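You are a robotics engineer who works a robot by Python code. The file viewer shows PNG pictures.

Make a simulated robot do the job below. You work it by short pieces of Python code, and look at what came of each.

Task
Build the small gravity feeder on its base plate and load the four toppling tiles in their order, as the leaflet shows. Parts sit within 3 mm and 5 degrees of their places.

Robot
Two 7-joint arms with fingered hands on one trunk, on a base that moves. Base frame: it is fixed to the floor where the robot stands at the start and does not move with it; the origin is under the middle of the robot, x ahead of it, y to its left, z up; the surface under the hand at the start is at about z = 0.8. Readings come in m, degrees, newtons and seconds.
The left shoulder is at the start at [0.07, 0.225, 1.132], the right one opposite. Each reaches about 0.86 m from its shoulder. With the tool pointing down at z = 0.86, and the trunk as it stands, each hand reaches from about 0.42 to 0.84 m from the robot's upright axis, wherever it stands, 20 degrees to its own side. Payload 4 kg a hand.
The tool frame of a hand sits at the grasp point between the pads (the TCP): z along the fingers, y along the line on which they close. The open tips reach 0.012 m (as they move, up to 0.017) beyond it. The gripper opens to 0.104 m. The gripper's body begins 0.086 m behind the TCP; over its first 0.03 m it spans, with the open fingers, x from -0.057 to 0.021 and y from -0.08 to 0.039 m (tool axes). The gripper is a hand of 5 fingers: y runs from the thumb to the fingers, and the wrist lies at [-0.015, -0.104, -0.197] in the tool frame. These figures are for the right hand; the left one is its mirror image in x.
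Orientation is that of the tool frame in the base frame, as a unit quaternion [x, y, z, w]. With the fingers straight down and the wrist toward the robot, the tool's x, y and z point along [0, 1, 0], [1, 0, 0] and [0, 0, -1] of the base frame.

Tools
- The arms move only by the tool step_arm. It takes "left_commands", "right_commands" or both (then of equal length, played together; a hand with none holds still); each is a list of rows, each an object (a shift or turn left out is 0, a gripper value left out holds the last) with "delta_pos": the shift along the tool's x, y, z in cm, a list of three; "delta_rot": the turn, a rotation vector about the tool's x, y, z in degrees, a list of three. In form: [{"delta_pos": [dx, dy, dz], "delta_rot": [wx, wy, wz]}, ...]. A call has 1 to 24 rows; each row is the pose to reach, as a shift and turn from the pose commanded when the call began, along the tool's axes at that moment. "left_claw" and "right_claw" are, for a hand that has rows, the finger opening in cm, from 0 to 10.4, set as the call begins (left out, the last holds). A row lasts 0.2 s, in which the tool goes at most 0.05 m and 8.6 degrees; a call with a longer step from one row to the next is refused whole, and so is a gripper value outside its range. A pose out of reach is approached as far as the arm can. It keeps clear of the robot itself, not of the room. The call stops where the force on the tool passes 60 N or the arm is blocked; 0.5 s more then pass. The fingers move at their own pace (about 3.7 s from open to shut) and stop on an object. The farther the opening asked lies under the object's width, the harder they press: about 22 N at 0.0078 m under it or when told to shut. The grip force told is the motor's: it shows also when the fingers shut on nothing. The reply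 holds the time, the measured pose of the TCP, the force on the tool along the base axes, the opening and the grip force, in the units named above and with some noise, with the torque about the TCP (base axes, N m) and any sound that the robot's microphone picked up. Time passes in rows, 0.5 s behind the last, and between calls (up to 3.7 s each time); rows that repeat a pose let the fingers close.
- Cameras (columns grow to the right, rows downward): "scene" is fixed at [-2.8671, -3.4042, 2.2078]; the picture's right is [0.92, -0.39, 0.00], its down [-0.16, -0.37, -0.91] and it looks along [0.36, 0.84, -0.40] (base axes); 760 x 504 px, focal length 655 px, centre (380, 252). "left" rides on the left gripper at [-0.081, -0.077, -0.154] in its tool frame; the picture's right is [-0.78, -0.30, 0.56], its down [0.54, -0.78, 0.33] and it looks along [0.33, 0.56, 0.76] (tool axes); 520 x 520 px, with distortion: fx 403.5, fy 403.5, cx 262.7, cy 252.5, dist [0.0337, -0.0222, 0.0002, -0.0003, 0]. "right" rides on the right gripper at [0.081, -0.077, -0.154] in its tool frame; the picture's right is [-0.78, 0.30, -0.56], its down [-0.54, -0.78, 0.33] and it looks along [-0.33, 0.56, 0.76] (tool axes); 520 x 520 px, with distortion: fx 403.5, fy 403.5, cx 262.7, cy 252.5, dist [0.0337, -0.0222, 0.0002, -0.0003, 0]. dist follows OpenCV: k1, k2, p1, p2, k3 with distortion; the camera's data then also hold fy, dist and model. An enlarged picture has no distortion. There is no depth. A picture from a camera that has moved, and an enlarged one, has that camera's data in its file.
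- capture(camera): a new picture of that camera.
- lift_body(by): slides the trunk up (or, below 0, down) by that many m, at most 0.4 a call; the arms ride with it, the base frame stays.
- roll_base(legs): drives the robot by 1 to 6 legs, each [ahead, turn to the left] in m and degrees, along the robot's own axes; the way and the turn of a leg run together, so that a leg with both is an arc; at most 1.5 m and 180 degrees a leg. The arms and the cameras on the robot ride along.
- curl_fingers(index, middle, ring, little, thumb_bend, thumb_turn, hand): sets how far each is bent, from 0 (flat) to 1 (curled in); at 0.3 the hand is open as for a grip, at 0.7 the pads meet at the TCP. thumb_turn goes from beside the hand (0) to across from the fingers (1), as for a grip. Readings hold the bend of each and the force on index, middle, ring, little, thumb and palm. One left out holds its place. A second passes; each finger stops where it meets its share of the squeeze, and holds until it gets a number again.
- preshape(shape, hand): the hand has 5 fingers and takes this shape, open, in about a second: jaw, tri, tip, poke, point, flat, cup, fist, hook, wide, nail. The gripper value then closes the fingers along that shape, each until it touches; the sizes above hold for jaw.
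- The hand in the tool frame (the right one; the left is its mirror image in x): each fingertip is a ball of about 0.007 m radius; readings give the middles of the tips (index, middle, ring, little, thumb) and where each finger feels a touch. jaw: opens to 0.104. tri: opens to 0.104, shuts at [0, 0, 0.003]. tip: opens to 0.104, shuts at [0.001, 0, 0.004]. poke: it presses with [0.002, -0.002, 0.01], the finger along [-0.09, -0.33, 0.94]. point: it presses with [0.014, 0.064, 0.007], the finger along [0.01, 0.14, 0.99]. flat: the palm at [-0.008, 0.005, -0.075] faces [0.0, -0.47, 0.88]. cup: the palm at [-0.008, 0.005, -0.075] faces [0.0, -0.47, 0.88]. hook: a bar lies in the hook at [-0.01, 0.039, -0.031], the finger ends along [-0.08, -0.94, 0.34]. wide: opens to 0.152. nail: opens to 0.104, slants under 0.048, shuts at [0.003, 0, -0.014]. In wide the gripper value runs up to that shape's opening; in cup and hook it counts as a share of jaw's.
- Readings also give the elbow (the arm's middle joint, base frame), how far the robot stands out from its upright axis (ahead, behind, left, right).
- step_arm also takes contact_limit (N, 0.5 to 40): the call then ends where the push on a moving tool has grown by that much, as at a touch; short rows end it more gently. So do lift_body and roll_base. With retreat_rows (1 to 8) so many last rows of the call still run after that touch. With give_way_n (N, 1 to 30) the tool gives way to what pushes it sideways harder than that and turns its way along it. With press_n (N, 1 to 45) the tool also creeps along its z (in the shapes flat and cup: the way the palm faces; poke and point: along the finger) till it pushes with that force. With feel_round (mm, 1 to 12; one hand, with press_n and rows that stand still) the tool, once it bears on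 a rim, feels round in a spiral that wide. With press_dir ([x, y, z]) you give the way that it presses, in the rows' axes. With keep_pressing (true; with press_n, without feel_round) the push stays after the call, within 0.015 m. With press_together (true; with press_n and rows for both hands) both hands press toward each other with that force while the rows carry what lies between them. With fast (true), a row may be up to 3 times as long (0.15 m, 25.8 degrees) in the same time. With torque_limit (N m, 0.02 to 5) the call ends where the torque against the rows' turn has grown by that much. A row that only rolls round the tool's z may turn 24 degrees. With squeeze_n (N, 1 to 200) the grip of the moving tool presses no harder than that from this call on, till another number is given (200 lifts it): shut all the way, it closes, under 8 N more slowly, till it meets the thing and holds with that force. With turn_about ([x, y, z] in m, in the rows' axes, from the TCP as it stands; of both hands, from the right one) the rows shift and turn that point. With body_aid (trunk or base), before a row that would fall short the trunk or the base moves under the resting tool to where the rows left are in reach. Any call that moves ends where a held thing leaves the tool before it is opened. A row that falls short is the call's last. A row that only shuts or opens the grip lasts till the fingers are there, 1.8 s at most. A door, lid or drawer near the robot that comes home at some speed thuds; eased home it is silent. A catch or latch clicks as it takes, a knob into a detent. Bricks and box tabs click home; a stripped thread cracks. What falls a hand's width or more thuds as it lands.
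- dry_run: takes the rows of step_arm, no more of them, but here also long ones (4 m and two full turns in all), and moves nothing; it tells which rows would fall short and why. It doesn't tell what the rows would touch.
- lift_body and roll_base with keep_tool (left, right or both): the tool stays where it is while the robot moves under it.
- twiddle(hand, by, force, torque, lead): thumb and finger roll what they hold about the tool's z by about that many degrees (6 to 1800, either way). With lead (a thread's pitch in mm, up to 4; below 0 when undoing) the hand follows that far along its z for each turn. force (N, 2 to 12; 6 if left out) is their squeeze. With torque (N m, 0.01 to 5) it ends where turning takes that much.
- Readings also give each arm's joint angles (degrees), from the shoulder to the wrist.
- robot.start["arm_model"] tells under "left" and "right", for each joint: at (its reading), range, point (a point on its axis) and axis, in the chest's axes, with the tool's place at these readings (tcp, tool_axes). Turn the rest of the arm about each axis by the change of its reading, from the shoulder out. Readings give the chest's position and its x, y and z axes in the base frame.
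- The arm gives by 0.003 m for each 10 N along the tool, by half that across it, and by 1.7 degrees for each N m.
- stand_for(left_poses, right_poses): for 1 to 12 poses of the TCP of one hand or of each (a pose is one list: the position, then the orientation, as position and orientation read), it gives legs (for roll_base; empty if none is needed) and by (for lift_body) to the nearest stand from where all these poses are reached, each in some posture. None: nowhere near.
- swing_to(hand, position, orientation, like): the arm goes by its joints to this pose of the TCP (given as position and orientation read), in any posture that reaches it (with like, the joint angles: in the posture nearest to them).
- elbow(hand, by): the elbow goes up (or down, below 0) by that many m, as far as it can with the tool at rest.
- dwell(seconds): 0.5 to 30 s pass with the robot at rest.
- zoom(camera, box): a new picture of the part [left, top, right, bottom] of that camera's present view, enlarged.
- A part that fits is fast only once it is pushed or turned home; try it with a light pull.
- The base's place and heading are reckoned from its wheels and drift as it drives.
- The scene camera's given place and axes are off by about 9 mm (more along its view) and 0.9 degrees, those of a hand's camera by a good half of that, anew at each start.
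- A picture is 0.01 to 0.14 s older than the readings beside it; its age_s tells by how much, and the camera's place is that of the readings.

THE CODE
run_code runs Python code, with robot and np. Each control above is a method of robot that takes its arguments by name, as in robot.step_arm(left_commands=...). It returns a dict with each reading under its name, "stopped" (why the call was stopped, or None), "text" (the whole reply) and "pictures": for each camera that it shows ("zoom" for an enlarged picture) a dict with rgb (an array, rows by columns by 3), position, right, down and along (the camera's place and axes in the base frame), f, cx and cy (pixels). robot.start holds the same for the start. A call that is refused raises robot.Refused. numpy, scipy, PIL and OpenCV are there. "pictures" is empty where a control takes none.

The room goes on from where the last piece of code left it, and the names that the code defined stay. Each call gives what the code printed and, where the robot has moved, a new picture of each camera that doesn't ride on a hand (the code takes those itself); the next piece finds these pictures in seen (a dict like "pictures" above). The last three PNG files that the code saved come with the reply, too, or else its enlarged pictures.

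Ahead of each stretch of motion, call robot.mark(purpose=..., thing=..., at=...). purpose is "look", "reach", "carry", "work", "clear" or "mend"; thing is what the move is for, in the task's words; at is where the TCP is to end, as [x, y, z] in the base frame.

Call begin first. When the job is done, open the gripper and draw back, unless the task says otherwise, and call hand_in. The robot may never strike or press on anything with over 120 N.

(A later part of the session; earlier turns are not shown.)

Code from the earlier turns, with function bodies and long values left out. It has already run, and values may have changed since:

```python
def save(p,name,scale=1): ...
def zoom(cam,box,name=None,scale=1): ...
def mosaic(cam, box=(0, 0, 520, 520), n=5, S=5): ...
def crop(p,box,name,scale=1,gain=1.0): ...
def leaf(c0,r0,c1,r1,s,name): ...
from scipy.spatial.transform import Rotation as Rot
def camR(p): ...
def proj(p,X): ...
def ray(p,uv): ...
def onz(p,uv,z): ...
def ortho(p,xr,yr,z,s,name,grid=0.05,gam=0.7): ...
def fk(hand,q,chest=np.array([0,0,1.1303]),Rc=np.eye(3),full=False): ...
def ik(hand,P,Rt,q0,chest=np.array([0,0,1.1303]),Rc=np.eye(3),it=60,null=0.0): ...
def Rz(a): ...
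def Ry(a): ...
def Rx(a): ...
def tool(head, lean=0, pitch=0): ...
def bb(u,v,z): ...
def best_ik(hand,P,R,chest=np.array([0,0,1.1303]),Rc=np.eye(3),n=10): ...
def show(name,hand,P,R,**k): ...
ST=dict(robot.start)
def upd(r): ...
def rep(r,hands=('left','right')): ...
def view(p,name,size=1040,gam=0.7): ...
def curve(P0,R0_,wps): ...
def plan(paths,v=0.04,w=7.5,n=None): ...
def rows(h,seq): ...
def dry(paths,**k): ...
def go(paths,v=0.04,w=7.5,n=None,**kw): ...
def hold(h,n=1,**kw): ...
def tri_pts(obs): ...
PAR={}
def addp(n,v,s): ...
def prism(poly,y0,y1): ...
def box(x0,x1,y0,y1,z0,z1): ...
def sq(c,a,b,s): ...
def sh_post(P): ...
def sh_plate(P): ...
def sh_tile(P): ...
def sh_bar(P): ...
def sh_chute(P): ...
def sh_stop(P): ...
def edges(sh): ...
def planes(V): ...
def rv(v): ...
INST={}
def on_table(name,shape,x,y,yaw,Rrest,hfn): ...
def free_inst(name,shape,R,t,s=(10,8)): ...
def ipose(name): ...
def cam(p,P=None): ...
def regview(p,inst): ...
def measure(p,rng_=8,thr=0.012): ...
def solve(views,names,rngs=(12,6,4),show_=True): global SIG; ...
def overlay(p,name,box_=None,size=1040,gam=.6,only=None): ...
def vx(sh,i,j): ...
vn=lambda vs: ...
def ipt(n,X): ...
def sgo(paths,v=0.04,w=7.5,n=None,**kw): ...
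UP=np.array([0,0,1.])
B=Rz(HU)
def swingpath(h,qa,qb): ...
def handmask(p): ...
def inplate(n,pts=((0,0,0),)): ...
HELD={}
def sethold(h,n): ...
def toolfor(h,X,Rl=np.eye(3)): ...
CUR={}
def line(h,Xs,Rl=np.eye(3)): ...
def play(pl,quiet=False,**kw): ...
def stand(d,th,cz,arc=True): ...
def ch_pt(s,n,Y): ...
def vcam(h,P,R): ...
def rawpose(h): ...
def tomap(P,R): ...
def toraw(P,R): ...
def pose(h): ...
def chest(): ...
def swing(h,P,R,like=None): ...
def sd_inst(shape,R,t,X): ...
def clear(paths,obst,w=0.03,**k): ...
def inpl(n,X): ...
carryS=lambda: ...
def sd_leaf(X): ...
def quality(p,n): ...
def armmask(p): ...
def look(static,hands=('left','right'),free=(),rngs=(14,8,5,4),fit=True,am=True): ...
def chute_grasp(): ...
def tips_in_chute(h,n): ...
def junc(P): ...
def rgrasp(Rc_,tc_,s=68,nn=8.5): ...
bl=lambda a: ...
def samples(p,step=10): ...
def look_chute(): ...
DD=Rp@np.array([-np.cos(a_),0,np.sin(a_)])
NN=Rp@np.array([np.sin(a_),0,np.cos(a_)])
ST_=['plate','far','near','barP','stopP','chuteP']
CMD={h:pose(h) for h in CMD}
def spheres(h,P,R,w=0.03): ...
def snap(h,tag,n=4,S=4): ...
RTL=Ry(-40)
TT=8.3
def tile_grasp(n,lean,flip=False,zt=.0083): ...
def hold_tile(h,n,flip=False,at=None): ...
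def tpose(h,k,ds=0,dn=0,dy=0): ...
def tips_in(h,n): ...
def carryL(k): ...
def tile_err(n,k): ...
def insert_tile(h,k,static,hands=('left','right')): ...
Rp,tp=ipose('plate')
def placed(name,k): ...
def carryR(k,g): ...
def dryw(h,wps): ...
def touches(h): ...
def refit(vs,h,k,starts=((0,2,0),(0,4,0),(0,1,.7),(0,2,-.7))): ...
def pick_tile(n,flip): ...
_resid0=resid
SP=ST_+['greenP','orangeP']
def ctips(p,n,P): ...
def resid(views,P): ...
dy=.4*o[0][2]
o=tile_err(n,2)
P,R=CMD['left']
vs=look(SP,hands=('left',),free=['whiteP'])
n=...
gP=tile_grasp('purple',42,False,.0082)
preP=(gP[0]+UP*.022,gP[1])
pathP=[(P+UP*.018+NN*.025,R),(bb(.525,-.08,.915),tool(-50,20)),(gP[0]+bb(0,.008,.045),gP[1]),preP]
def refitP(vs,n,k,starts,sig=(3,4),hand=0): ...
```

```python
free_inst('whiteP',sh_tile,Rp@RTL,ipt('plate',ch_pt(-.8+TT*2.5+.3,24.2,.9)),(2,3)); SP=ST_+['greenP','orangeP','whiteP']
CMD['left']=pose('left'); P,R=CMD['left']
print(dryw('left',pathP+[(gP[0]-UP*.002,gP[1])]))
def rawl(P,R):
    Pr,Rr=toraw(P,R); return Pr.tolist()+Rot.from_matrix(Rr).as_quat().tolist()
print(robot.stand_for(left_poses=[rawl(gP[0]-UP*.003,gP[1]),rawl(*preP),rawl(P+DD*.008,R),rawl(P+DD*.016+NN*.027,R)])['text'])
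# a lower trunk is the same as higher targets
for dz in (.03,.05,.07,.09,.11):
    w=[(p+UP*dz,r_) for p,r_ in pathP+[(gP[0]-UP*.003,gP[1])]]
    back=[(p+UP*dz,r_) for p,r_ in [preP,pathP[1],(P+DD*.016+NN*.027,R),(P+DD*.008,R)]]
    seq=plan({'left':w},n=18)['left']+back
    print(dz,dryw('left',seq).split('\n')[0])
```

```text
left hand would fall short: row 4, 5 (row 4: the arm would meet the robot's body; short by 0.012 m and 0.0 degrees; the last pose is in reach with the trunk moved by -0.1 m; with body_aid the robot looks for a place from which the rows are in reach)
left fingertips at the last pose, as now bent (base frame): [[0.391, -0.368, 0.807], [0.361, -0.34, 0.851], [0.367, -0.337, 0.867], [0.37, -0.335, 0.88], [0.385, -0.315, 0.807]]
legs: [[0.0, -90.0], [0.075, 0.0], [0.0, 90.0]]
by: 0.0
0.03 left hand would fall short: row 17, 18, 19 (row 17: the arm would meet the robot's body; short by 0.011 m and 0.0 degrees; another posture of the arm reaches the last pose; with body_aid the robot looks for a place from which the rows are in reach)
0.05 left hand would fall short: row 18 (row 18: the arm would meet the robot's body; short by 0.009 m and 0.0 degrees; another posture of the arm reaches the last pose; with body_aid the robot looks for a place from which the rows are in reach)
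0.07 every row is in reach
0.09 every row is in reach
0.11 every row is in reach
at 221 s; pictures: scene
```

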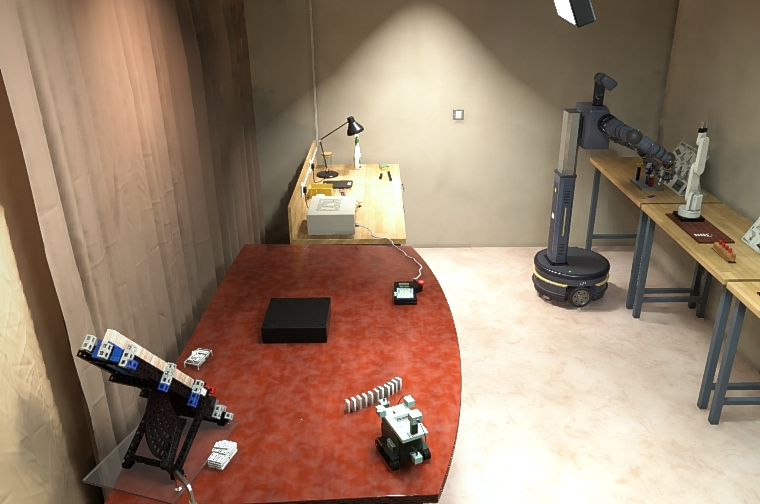

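```python
DZ=.085
hiP=(preP[0]+UP*(DZ+.004),preP[1])
pathP=[(P+UP*.018+NN*.025,R),(bb(.53,-.075,.935),tool(-48,19)),hiP]
clear({'left':pathP},SP+['purple'],w=.04)
robot.mark(purpose='reach',thing='purple tile',at=gP[0].tolist())
r=sgo({'left':pathP})
vs=look(SP,free=['purple']); print(PAR['purple'],[quality(p,'purple') for p in vs])
overlay(vs[0],'l.png'); overlay(vs[1],'r.png')
for h in ('left','right'):
    Pp,Rr=pose(h); X,r_=spheres(h,Pp-UP*DZ,Rr,.04); print(h,'lowest',(X[:,2]-r_).min().round(3),{n:round((sd_inst(INST[n][0],*ipose(n),X)-r_).min(),3) for n in SP})
    pts=fk(h,ST[h+'_joint angles'],full=True,**chest())[2]-UP*DZ; print((pts[[3,5]]@B).round(3))
```

```text
left 13 rows {'stopP': (37.6, 0, 2), 'chuteP': (24.9, 0, 2), 'greenP': (17.0, 0, 2), 'orangeP': (10.4, 0, 2), 'whiteP': (5.9, 0, 2)} q [  67.  -19. -112.   89.   14.  -84.   45.]
left err mm [-1.   1.4  0.2] deg [-0.36  0.11 -0.2 ] mean F None 
t 224.4 stopped: None
  left joints allow a turn about the tool's z of: [50.0, 0.0]
  robot x, y, heading: [0.0956, 0.0033, -19.9]
  chest position: [0.0953, 0.0005, 1.2794]
   left position [0.3855, -0.342, 0.9218];   left force [-0.4, 0.3, 0.2];   left wrist_torque [0.0, -0.02, 0.02];   left width 0.0381;   left grip_force 0.1;   left finger forces [0.0, 0.0, 0.1, 0.0, 0.0, 0.0];   left joint angles [50.1, -14.8, -98.3, 89.9, -1.8, -86.3, 27.8];   left elbow [0.4252, 0.0133, 1.075];
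view corr [array([ 0.22, -0.6 ,  0.26, -0.11, -0.04, -0.09]), array([-0.27,  0.26, -0.04,  0.06,  0.05,  0.05])]
[ 398.864  -341.86   -174.3759] [1.0, 0.9897959183673469]
left lowest 0.825 {'plate': np.float64(0.09), 'far': np.float64(0.291), 'near': np.float64(0.27), 'barP': np.float64(0.261), 'stopP': np.float64(0.14), 'chuteP': np.float64(0.171), 'greenP': np.float64(0.154), 'orangeP': np.float64(0.16), 'whiteP': np.float64(0.167)}
[[ 0.387  0.179  0.991]
 [ 0.333 -0.126  0.994]]
right lowest 0.853 {'plate': np.float64(0.251), 'far': np.float64(0.431), 'near': np.float64(0.423), 'barP': np.float64(0.419), 'stopP': np.float64(0.281), 'chuteP': np.float64(0.315), 'greenP': np.float64(0.289), 'orangeP': np.float64(0.294), 'whiteP': np.float64(0.3)}
[[ 0.191 -0.511  1.206]
 [ 0.452 -0.434  1.055]]
at 224 s; pictures: scene, l.png, r.png
```

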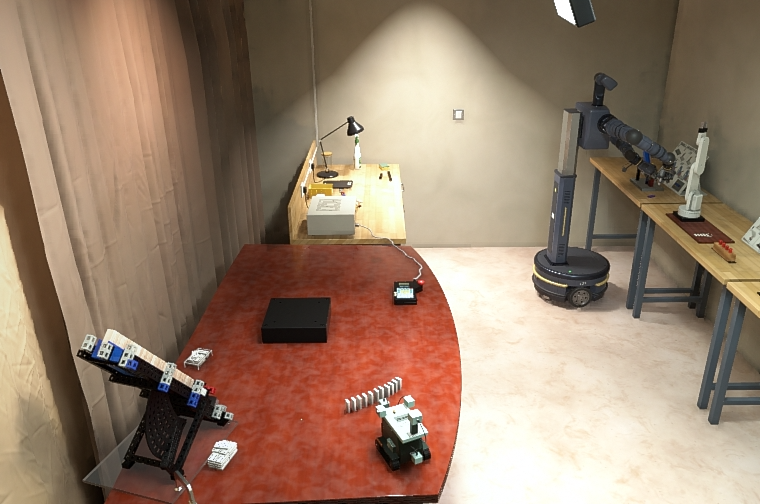

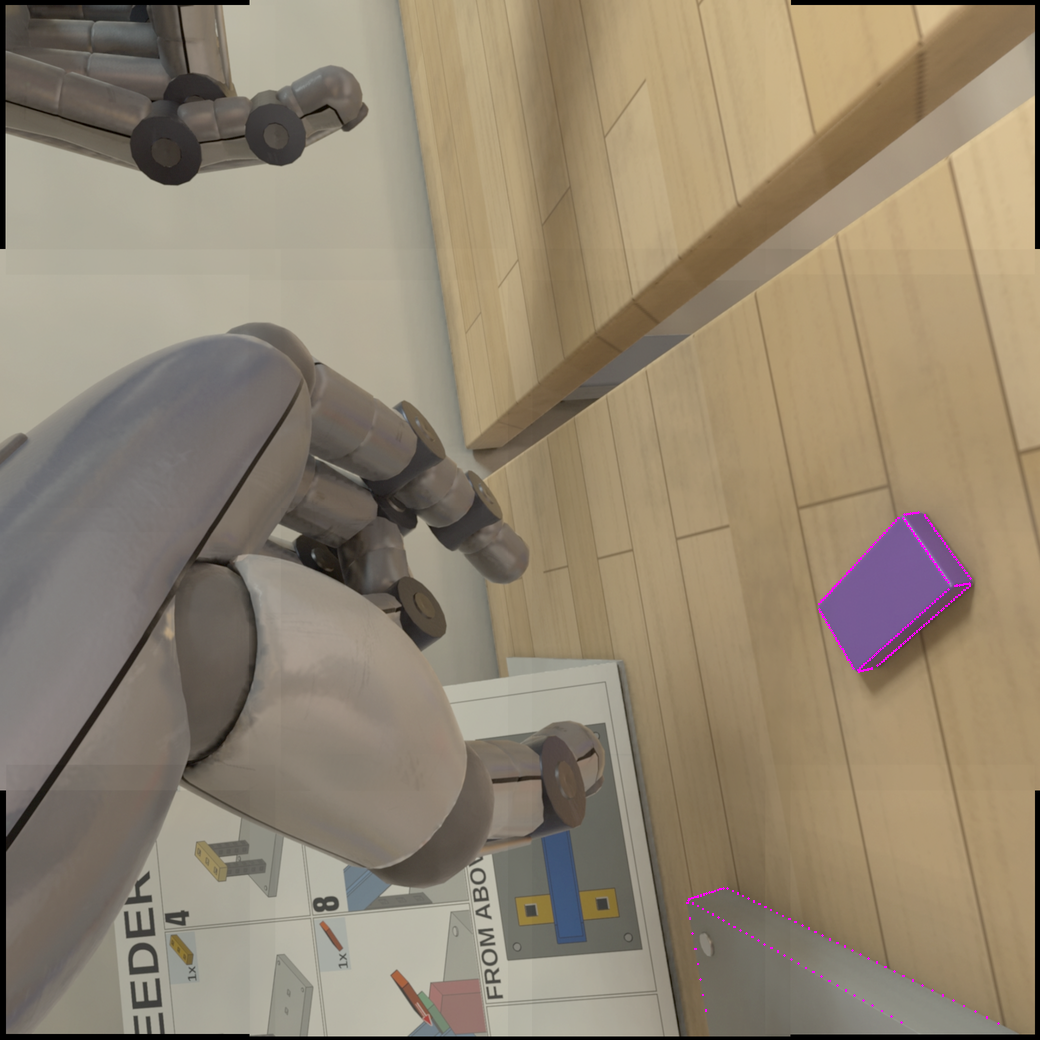

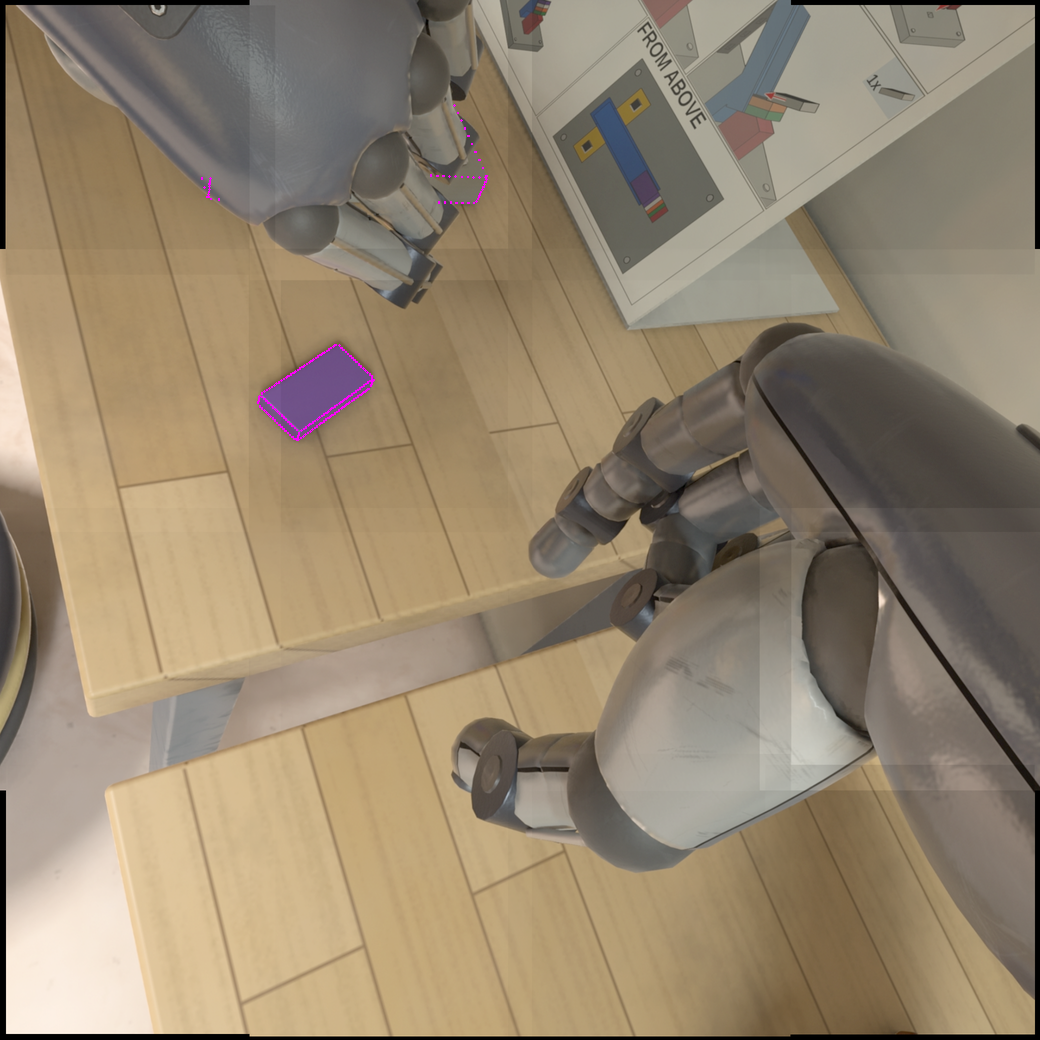

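```python
gP=tile_grasp('purple',42,False,.0082)
t=dryw('left',[(gP[0]+UP*(DZ+d),gP[1]) for d in (.015,.005,-.004)]); print(t)
assert 'every row is in reach' in t
r=upd(robot.lift_body(by=-DZ)); rep(r)
for h in CMD: CMD[h]=pose(h)
vs=look(SP,free=['purple']); print(PAR['purple'],[quality(p,'purple') for p in vs],tips_in('left','purple'))
overlay(vs[0],'l.png'); overlay(vs[1],'r.png')
```

```text
every row is in reach
left fingertips at the last pose, as now bent (base frame): [[0.391, -0.367, 0.89], [0.361, -0.34, 0.934], [0.367, -0.336, 0.95], [0.37, -0.335, 0.963], [0.385, -0.315, 0.89]]
t 225.9 stopped: None
  robot x, y, heading: [0.0956, 0.0033, -19.9]
  chest position: [0.0937, 0.0019, 1.1955]
   left position [0.3854, -0.3417, 0.8376];   left force [-0.5, 0.2, -0.3];   left wrist_torque [-0.01, -0.01, -0.03];   left width 0.0381;   left grip_force 0.0;   left finger forces [0.1, 0.0, 0.0, 0.0, 0.1, 0.0];   left joint angles [50.0, -14.8, -98.3, 89.8, -1.9, -86.2, 27.8];   left elbow [0.4266, 0.0104, 0.9934];
   right position [0.3135, -0.4839, 0.8654];   right force [-0.4, 0.5, 0.6];   right wrist_torque [-0.04, -0.04, 0.04];   right width 0.0417;   right grip_force 0.0;   right finger forces [0.0, 0.0, 0.0, 0.0, 0.0, 0.0];   right joint angles [41.0, 94.8, -70.2, 109.3, -54.2, 39.1, 128.2];   right elbow [-0.0291, -0.5471, 1.2066];
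view corr [array([ 0.05, -0.27,  0.06, -0.04,  0.03, -0.05]), array([-0.21,  0.22, -0.04,  0.03,  0.04,  0.07])]
[ 398.829  -342.0191 -174.1674] [0.9833333333333333, 0.8787878787878788] [[ 11.2  24.1  30.8]
 [ 11.5 -28.6  31.4]]
at 226 s; pictures: scene, l.png, r.png
```

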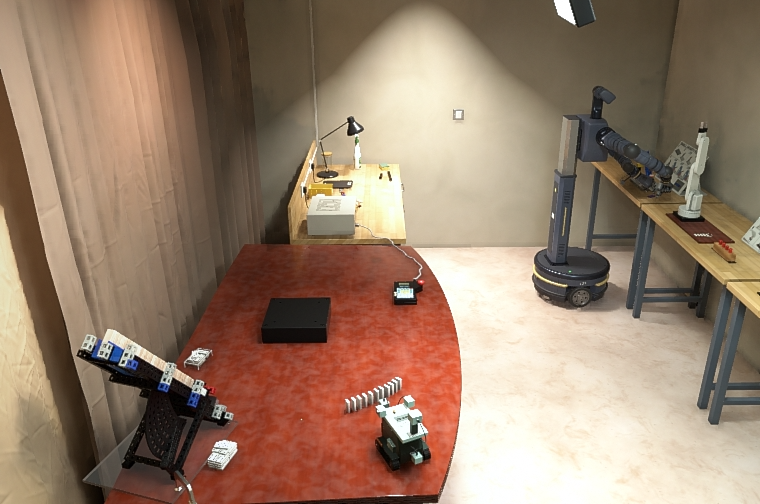

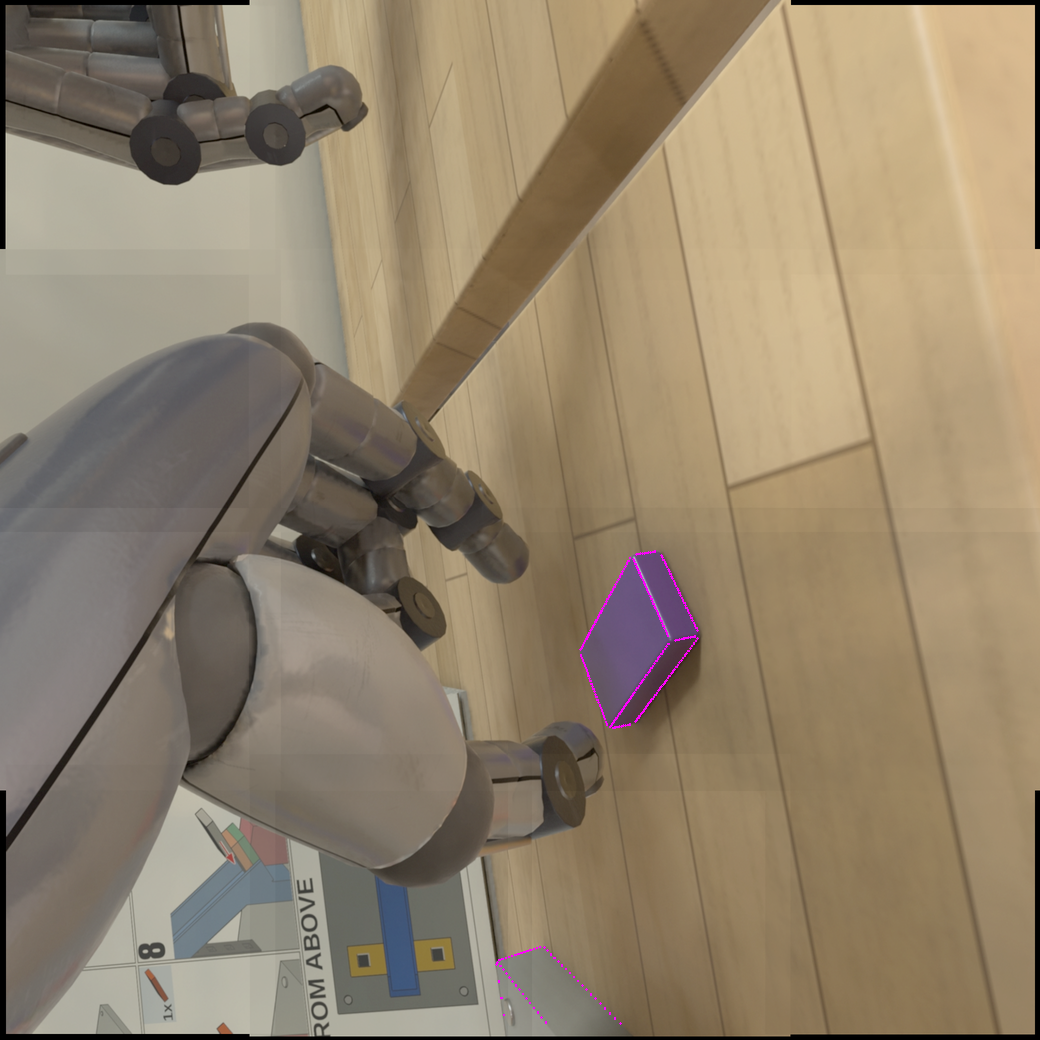

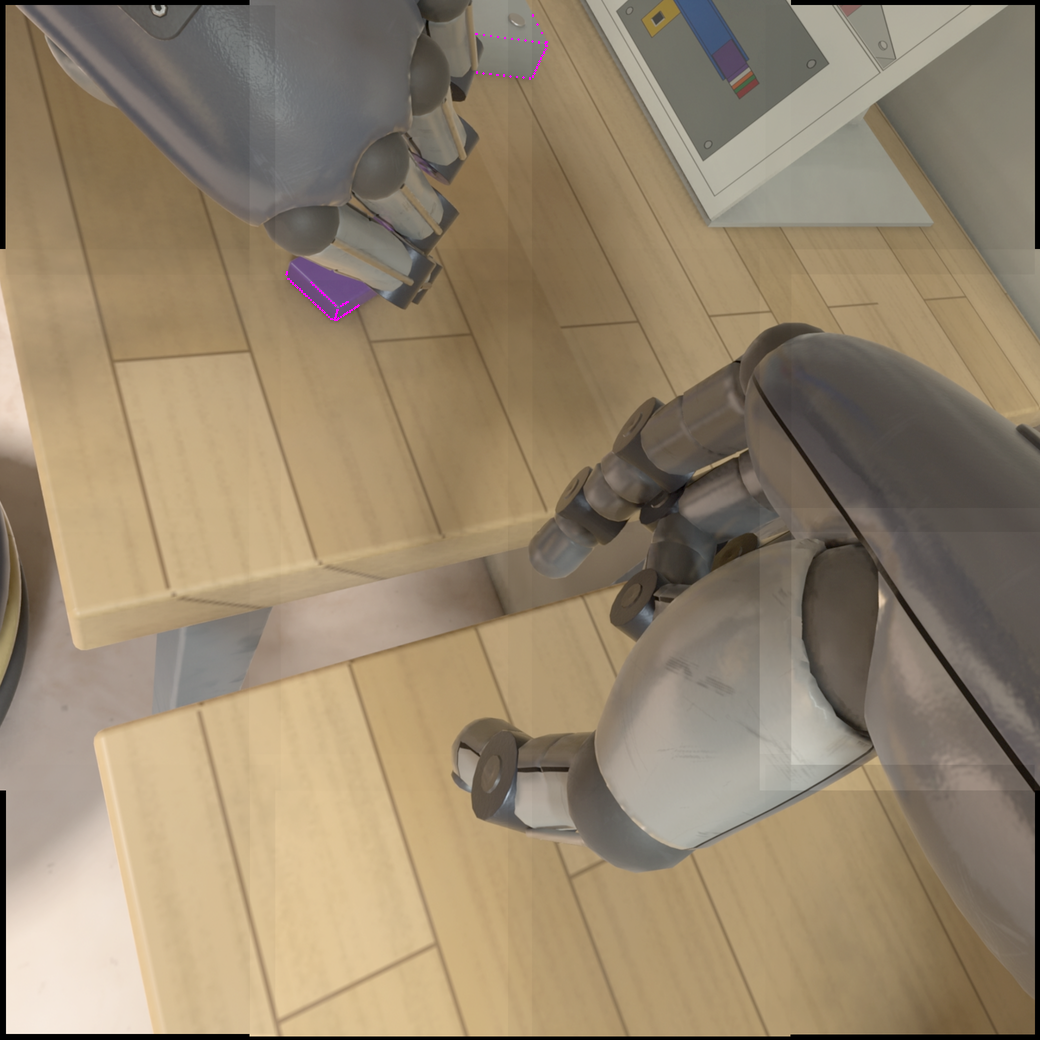

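```python
g=tile_grasp('purple',42,False,.0078); d0=CMD['left'][0]-g[0]
seq=[(g[0]+d0*[a,a,0]+UP*d,g[1]) for a,d in ((.5,d0[2]-.004),(.2,.018),(0,.013),(0,.008),(0,.004),(0,.002),(0,.0009),(0,0))]
r=play({'left':seq},left_claw=3.3,contact_limit=3); touches('left'); t=tips_in('left','purple'); print(t)
F=ST['left_finger forces']
if t[:,2].max()<6.8 and np.abs(t[:,1]).min()>19:
    P,R=CMD['left']; dz=max(0,pose('left')[0][2]-.8108) if F[0]+F[4]<2 else 0
    r=play({'left':[(P-UP*dz,R)]*(4 if dz>0 else 1)},left_claw=0,squeeze_n=8); touches('left')
vs=look(SP,free=['purple']); print(PAR['purple'],[quality(p,'purple') for p in vs],tips_in('left','purple'))
overlay(vs[0],'l.png',only=['purple'],size=700)
```

```text
left err mm [0.2 0.  0.3] deg [ 0.17 -0.02  0.16] mean F None 
t 228.1 stopped: None
  left joints allow a turn about the tool's z of: [50.0, 0.0]
  robot x, y, heading: [0.0956, 0.0033, -19.9]
  chest position: [0.0953, 0.0002, 1.194]
   left position [0.3864, -0.3437, 0.8105];   left force [0.2, -0.4, 1.7];   left wrist_torque [0.02, -0.02, 0.01];   left width 0.0344;   left grip_force 0.0;   left finger forces [0.4, 0.0, 0.0, 0.0, 1.8, 0.0];   left joint angles [48.9, -15.3, -100.8, 85.8, -2.9, -83.6, 30.1];   left elbow [0.4198, 0.0078, 0.987];
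 f0 rel [-3.1  2.1  7.7] wz 0.7995 ballz 0.8073 F 0.4
 f4 rel [-1.8 -3.5  8.7] wz 0.7996 ballz 0.8073 F 1.8
[[ 10.2  24.6   3.4]
 [ 11.1 -23.3   3.4]]
left err mm [0.6 0.  0.7] deg [ 0.07 -0.13  0.11] mean F [0.03, -0.58, 2.6] 
t 229.6 stopped: None
  left joints allow a turn about the tool's z of: [50.0, 0.0]
  robot x, y, heading: [0.0956, 0.0032, -19.9]
  chest position: [0.0953, 0.0003, 1.194]
   left position [0.3868, -0.3437, 0.8109];   left force [0.5, -0.5, 3.7];   left wrist_torque [-0.02, -0.04, 0.0];   left width 0.0201;   left grip_force 8.0;   left finger forces [10.0, 0.0, 0.1, 0.0, 7.0, 0.0];   left joint angles [48.9, -15.3, -100.8, 85.8, -2.9, -83.6, 30.1];   left elbow [0.4198, 0.0078, 0.987];
 f0 rel [-1.3 -2.8  4.1] wz 0.8045 ballz 0.8084 F 10.0
 f4 rel [-0.9  5.6 -0.2] wz 0.8082 ballz 0.8087 F 7.0
view corr [array([ 0.11, -0.05,  0.26,  0.03, -0.06, -0.02]), array([-0.24,  0.22, -0.18,  0.01,  0.07,  0.1 ])]
[ 397.3573 -340.8147 -175.6095] [0.9534883720930233, 0.42857142857142855] [[  8.9  17.8   4.5]
 [  9.8 -16.3   4.8]]
at 230 s; pictures: scene, l.png
```

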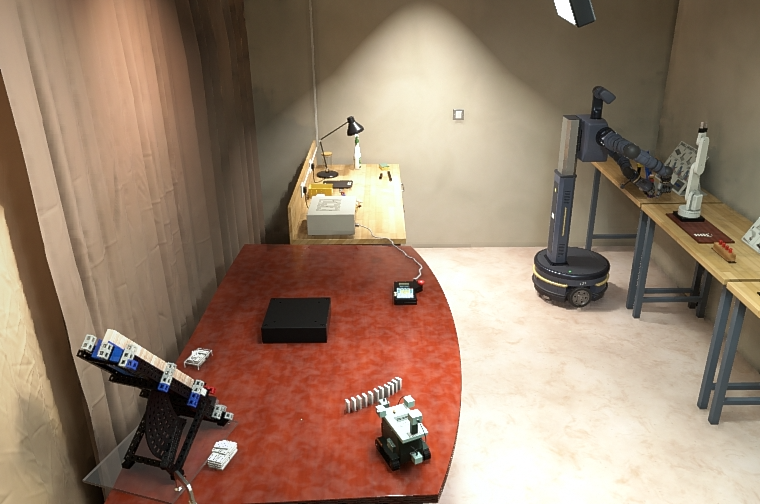

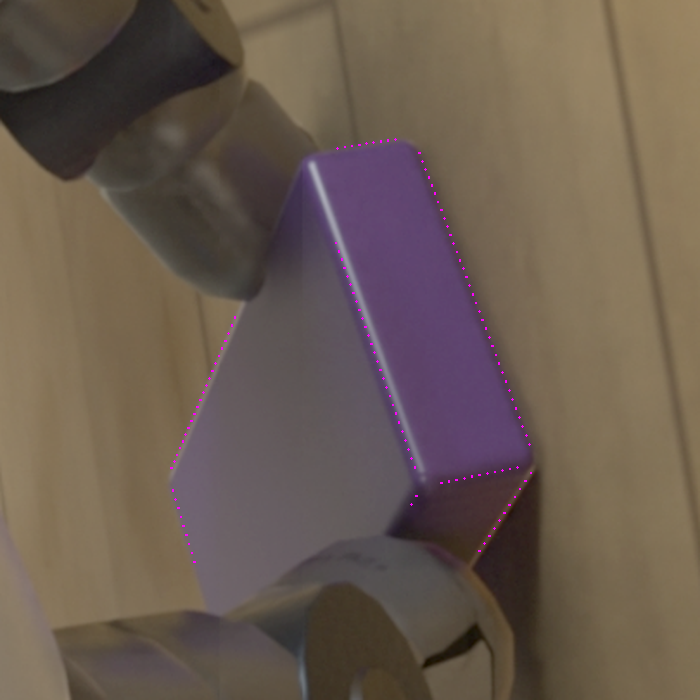

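```python
hold_tile('left','purple',False); P,R=CMD['left']
robot.mark(purpose='carry',thing='purple tile',at=tpose('left',3)[0].tolist())
r=play({'left':[(P+UP*d,R) for d in (.003,.009,.017,.024,.028)]}); touches('left')
vs=look(SP,hands=('left',),rngs=(20,14,8,5,4)); n=CUR['left']; print(PAR[n].round(2),quality(vs[0],n),ctips(vs[0],n,PAR).round(1))
overlay(vs[0],'l.png',only=[n],size=700)
carP=[(bb(.50,-.135,.89),tool(-70,31)),(bb(.54,-.035,.942),tool(-38,9)),tpose('left',3,8,27)]
clear({'left':carP},SP,w=.02,v=.03); dry({'left':carP},v=.03); print(dryw('left',plan({'left':carP},v=.03)['left']+[tpose('left',3,4,14),tpose('left',3,0,-1)]))
```

```text
left err mm [-0.7 -1.2  0.2] deg [0.16 0.13 0.15] mean F None 
t 230.9 stopped: None
  left joints allow a turn about the tool's z of: [50.0, 0.0]
  robot x, y, heading: [0.0956, 0.0033, -19.9]
  chest position: [0.0953, 0.0003, 1.1941]
   left position [0.3855, -0.3449, 0.8384];   left force [-0.7, 0.5, 0.3];   left wrist_torque [-0.02, 0.0, 0.0];   left width 0.0194;   left grip_force 3.9;   left finger forces [3.4, 0.0, 0.0, 0.0, 3.3, 0.0];   left joint angles [48.6, -15.3, -96.9, 88.9, -2.9, -86.6, 26.0];   left elbow [0.4198, 0.0078, 0.987];
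 f0 rel [-0.3 -5.3 -0.4] wz 0.8358 ballz 0.8356 F 3.4
 f4 rel [-0.7  4.   2. ] wz 0.8343 ballz 0.8362 F 3.3
view corr [array([-0.01, -0.15,  0.03, -0.01, -0.01, -0.03])]
[ 4.69 -2.96 -5.89 -3.35  4.2  -0.77] 0.9369369369369369 [[ 14.2  17.3   7.7]
 [ 16.7 -17.5  10. ]]
left 12 rows {'table': (26.9, 0, 29), 'stopP': (35.3, 8, 29), 'chuteP': (9.9, 11, 29), 'greenP': (15.7, 9, 33), 'orangeP': (9.1, 9, 29), 'whiteP': (5.1, 10, 33)} q [  47.    1.  -59.  107.   11. -115.   56.]
12 rows: every row is in reach
left fingertips at the last pose, as now bent (base frame): [[0.534, -0.207, 0.925], [0.519, -0.2, 0.986], [0.525, -0.185, 0.995], [0.529, -0.174, 1.002], [0.501, -0.193, 0.928]]
every row is in reach
left fingertips at the last pose, as now bent (base frame): [[0.541, -0.192, 0.901], [0.526, -0.185, 0.962], [0.532, -0.17, 0.971], [0.536, -0.159, 0.978], [0.508, -0.178, 0.904]]
at 231 s; pictures: scene, l.png
```

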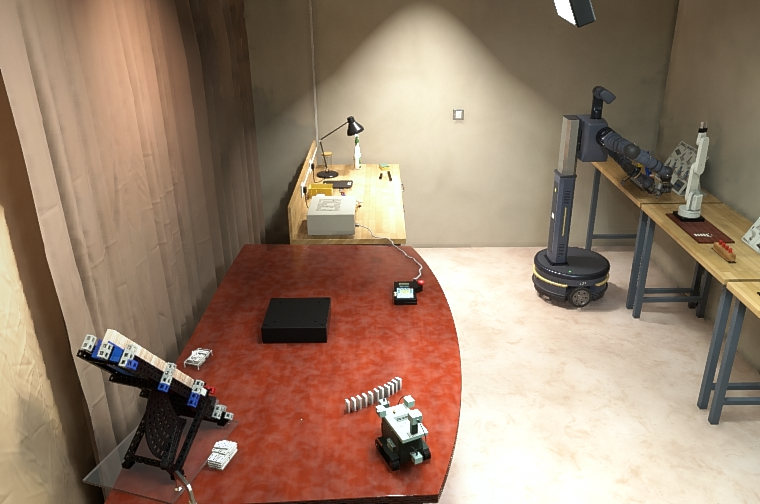

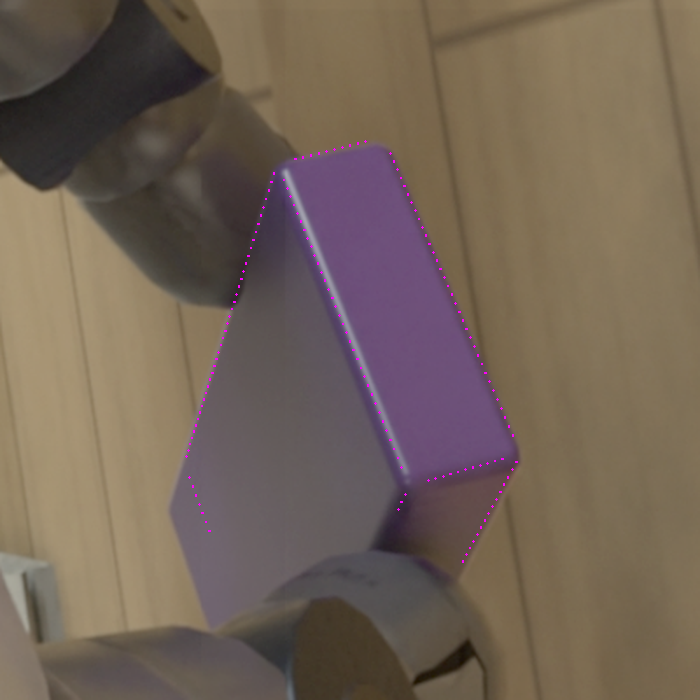

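```python
def obox(p,only):
    k=p['rgb'].shape[0]/1040; sm=samples(p,6)
    uv=np.concatenate([sm[n][2] for n in only if n in sm])/k; c=(uv.min(0)+uv.max(0))/2; h=min(520,np.ptp(uv,axis=0).max()/2+40); c=np.clip(c,h,1040-h); return c-h,2*h
p=vs[0]; o0,sz=obox(p,[n]); cv=lambda x,y:o0+np.array([x,y])*sz/700
p['pts']=[(n,(-23.7,11.7,3.7),cv(170,510)),(n,(23.7,11.7,3.7),cv(281,163)),(n,(23.7,-11.7,3.7),cv(409,483)),(n,(23.7,-11.7,-3.7),cv(519,457)),(n,(23.7,11.7,-3.7),cv(387,147))]
Ro,to=ipose('purple'); free_inst(n,sh_tile,Ro,to+UP*.027,(1.5,4))
solve(vs,vn(vs)+[n],rngs=(0,8,5,4)); print(quality(p,n),ctips(p,n,PAR).round(1))
CMD['left']=pose('left'); sethold('left',n)
overlay(p,'l.png',only=[n],size=700)
```

```text
v110 [-0.23 -0.12  0.14 -0.02 -0.01 -0.04] +- [0.39 0.34 0.32 0.08 0.06 0.07]
l_60 [ 2.92 -0.89 -2.98 -0.97  1.5   2.98] +- [0.7  0.42 0.37 0.53 0.33 0.46]
1.0 [[ 13.6  18.2   7.3]
 [ 13.7 -16.7   8.3]]
at 231 s; pictures: l.png
```

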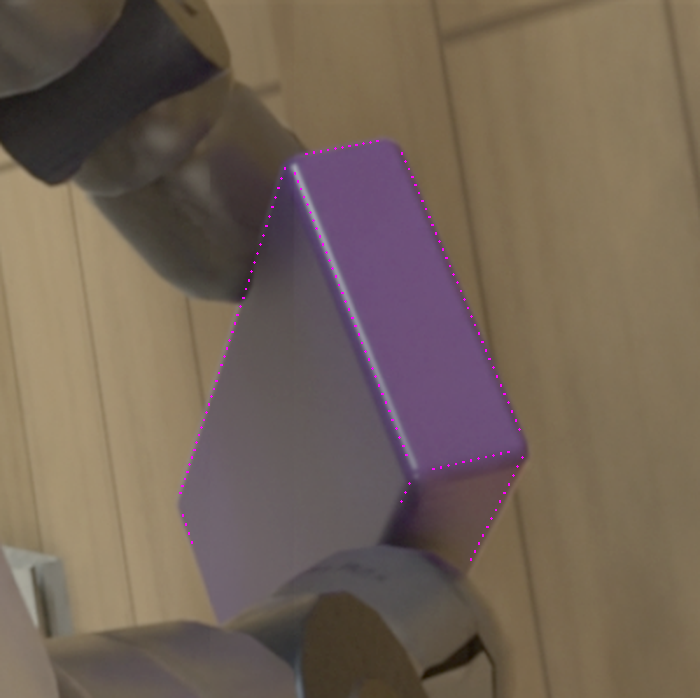

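```python
XG=9.9
def resid(views,P):
    r=_resid0(views,P)
    ps=[p for p in views if p['hand']=='left']
    if 'left' in HELD and CUR.get('left') in INST and ps:
        t=ctips(ps[0],CUR['left'],P).mean(0)
        r=np.r_[r,(t[1]+.7)/.5,(t[0]-XG)/.35]
    return r
solve(vs,vn(vs)+[n],rngs=(8,5,4)); print(quality(p,n),ctips(p,n,PAR).round(1)); sethold('left',n)
robot.mark(purpose='carry',thing='purple tile',at=tpose('left',3)[0].tolist())
r=upd(robot.lift_body(by=.09)); rep(r,['left']); touches('left')
for h in CMD: CMD[h]=pose(h)
assert .0165<ST['left_width']<.023 and ST['left_finger forces'][0]>2
carP=[(bb(.54,-.035,.95),tool(-38,9)),tpose('left',3,8,27)]
clear({'left':carP},SP,w=.02,v=.03)
r=sgo({'left':carP},v=.03); touches('left')
CMD['left']=pose('left')
vs=look(SP,hands=('left',),rngs=(20,14,8,5,4)); n=CUR['left']; print(PAR[n].round(2),quality(vs[0],n),ctips(vs[0],n,PAR).round(1)); o=tile_err(n,3)
overlay(vs[0],'l.png',only=[n,'greenP'],size=900)
```

```text
v110 [-0.01 -0.18  0.08 -0.02 -0.01 -0.04] +- [0.38 0.34 0.32 0.08 0.05 0.07]
l_60 [-0.03  0.2  -1.8  -0.75  1.87  3.1 ] +- [0.48 0.36 0.29 0.43 0.28 0.41]
0.9908256880733946 [[ 10.6  19.7   6.1]
 [ 10.6 -15.2   7. ]]
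t 232.6 stopped: None
  robot x, y, heading: [0.0956, 0.0033, -19.9]
  chest position: [0.0952, 0.0012, 1.2854]
   left position [0.3866, -0.3436, 0.9272];   left force [-0.7, -0.3, 0.0];   left wrist_torque [-0.03, -0.01, -0.01];   left width 0.0194;   left grip_force 3.5;   left finger forces [3.5, 0.0, 0.0, 0.0, 3.4, 0.0];   left joint angles [48.3, -15.2, -96.8, 88.8, -3.2, -86.5, 25.8];   left elbow [0.4224, 0.0101, 1.0739];
 f0 rel [-0.3 -4.6  0. ] wz 0.9243 ballz 0.9244 F 3.5
 f4 rel [-1.3  4.6  1.2] wz 0.9233 ballz 0.9251 F 3.4
left 12 rows {'stopP': (39.6, 11, 29), 'chuteP': (9.9, 11, 29), 'greenP': (21.4, 9, 33), 'orangeP': (14.2, 9, 33), 'whiteP': (6.6, 10, 33)} q [ 35.   6. -63. 104.   0. -97.  56.]
left err mm [ 0.4  0.  -0.6] deg [ 0.14 -0.06  0.08] mean F None 
t 235.5 stopped: None
  left joints allow a turn about the tool's z of: [230.0, -30.0]
  robot x, y, heading: [0.0956, 0.0032, -19.9]
  chest position: [0.095, 0.0015, 1.2853]
   left position [0.5233, -0.2012, 0.9246];   left force [0.1, 0.0, 0.3];   left wrist_torque [-0.03, 0.02, -0.01];   left width 0.0187;   left grip_force 3.4;   left finger forces [3.6, 0.0, 0.0, 0.1, 3.4, 0.0];   left joint angles [43.6, 9.8, -71.9, 104.2, 8.7, -96.6, 66.4];   left elbow [0.4679, 0.1471, 1.0521];
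 f0 rel [ 0.2 -5.2  1.2] wz 0.9196 ballz 0.9208 F 3.6
 f4 rel [0.2 6.7 0.8] wz 0.9202 ballz 0.9209 F 3.4
view corr [array([-0.17, -1.12, -0.41,  0.02,  0.16, -0.04])]
[ 1.71 -2.3  -0.4   3.04 -4.17 -2.57] 0.2231404958677686 [[  8.6  17.5   6.4]
 [ 11.3 -18.5   6.7]]
l_61 (ds,n,Y) inner [ 8.39 27.38  4.35] outer [ 4.5  75.53  1.34] rot [ 0.41  4.59 -3.59]
at 235 s; pictures: scene, l.png
```

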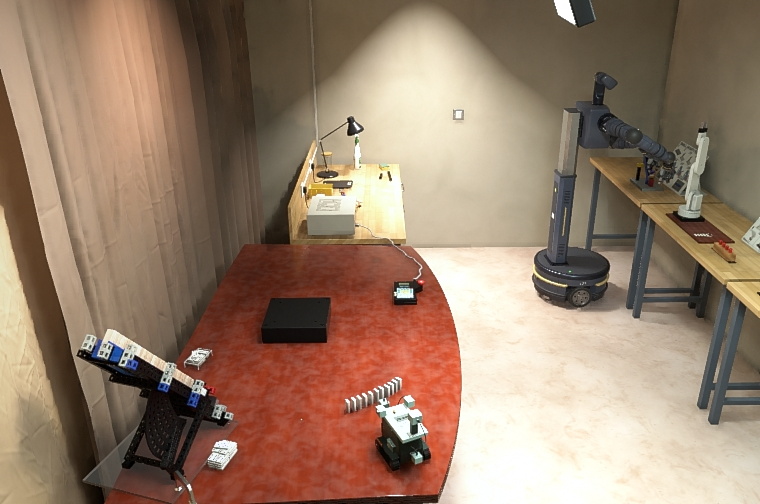

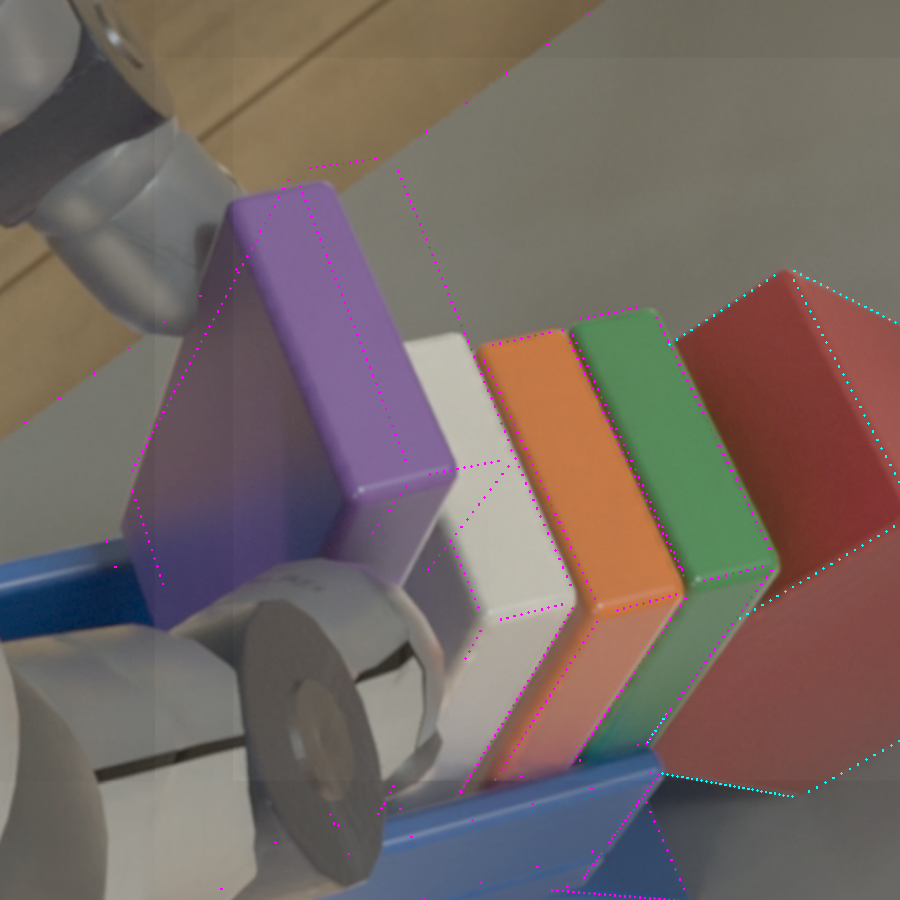

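```python
def resid(views,P):
    r=_resid0(views,P)
    ps=[p for p in views if p['hand']=='left']
    if 'left' in HELD and CUR.get('left') in INST and ps:
        t=ctips(ps[0],CUR['left'],P).mean(0)
        r=np.r_[r,(t[1]+.3)/1.0,(t[0]-10.3)/.5]
    return r
p=vs[0]; o0,sz=obox(p,[n,'greenP']); cv=lambda x,y:o0+np.array([x,y])*sz/900
CORN=[(-23.7,11.7,3.7),(23.7,11.7,3.7),(23.7,-11.7,3.7),(23.7,-11.7,-3.7),(23.7,11.7,-3.7)]
UVP=[cv(121,528),cv(229,203),cv(357,495),cv(457,470),cv(329,181)]
p['pts']=[(n,c,u) for c,u in zip(CORN,UVP)]
PAR[n]=np.zeros(6)
solve(vs,[n],rngs=(0,),show_=False); solve(vs,vn(vs)+[n],rngs=(6,5,4)); print(quality(p,n),ctips(p,n,PAR).round(1)); o=tile_err(n,3); sethold('left',n)
overlay(vs[0],'l.png',only=[n,'greenP'],size=900)
```

```text
v111 [-0.19 -1.05 -0.4   0.01  0.16 -0.05] +- [0.16 0.15 0.12 0.03 0.04 0.03]
l_61 [ 0.72  0.58  1.71  0.51 -0.96  1.01] +- [0.34 0.17 0.43 0.39 0.36 0.38]
0.990909090909091 [[ 10.6  18.9   2.5]
 [ 10.8 -17.2   3.2]]
l_61 (ds,n,Y) inner [ 9.93 26.9   0.62] outer [ 9.08 75.29  0.97] rot [1.23 1.01 0.4 ]
at 235 s; pictures: l.png
```

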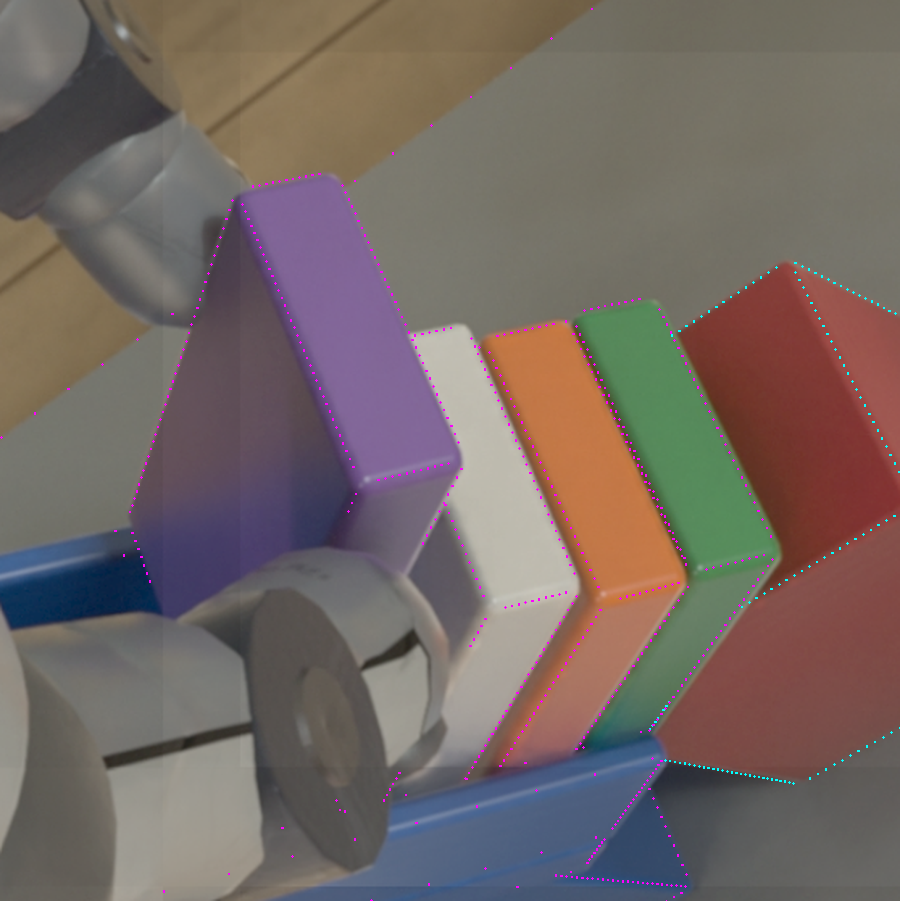

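```python
def lookP():
    vs=look(SP,hands=('left',),fit=False); n=CUR['left']; p=vs[0]
    p['pts']=[(n,c,u) for c,u in zip(CORN,UVP)]
    solve(vs,[n],rngs=(0,),show_=False); solve(vs,vn(vs)+[n],rngs=(12,8),show_=False)
    solve(vs,[n],rngs=(0,),show_=False); p['pts']=[]; solve(vs,vn(vs)+[n],rngs=(8,5,4),show_=False)
    q=quality(p,n); print('q',round(q,2),PAR[vn(vs)[0]].round(2),ctips(p,n,PAR).round(1).tolist()); o=tile_err(n,3); sethold('left',n); return vs,n,o,q
r=play({'left':[tpose('left',3,7.5,25,.3),tpose('left',3,5,22,.25),tpose('left',3,4,20.3,.25)]},quiet=True)
vs,n,o,q=lookP()
if q>.8 and abs(o[0][2])<1.4:
    dy=.4*o[0][2]
    r=play({'left':[tpose('left',3,s,d,dy) for s,d in [(3.8,19),(3.5,17),(3.2,14),(2.8,10),(2.2,6),(1.5,3),(.9,1.3),(.5,.5)]]},contact_limit=3); touches('left')
    vs,n,o,q=lookP()
overlay(vs[0],'l.png',only=[n,'greenP'],size=900)
```

```text
q 0.94 [ 0.14 -0.4  -0.5  -0.01  0.15 -0.08] [[9.9, 17.7, 4.0], [11.2, -18.1, 4.6]]
l_62 (ds,n,Y) inner [ 3.9  20.03  1.69] outer [ 3.77 68.4   0.17] rot [-2.36  0.18 -1.8 ]
at 236 s; pictures: scene, l.png
```

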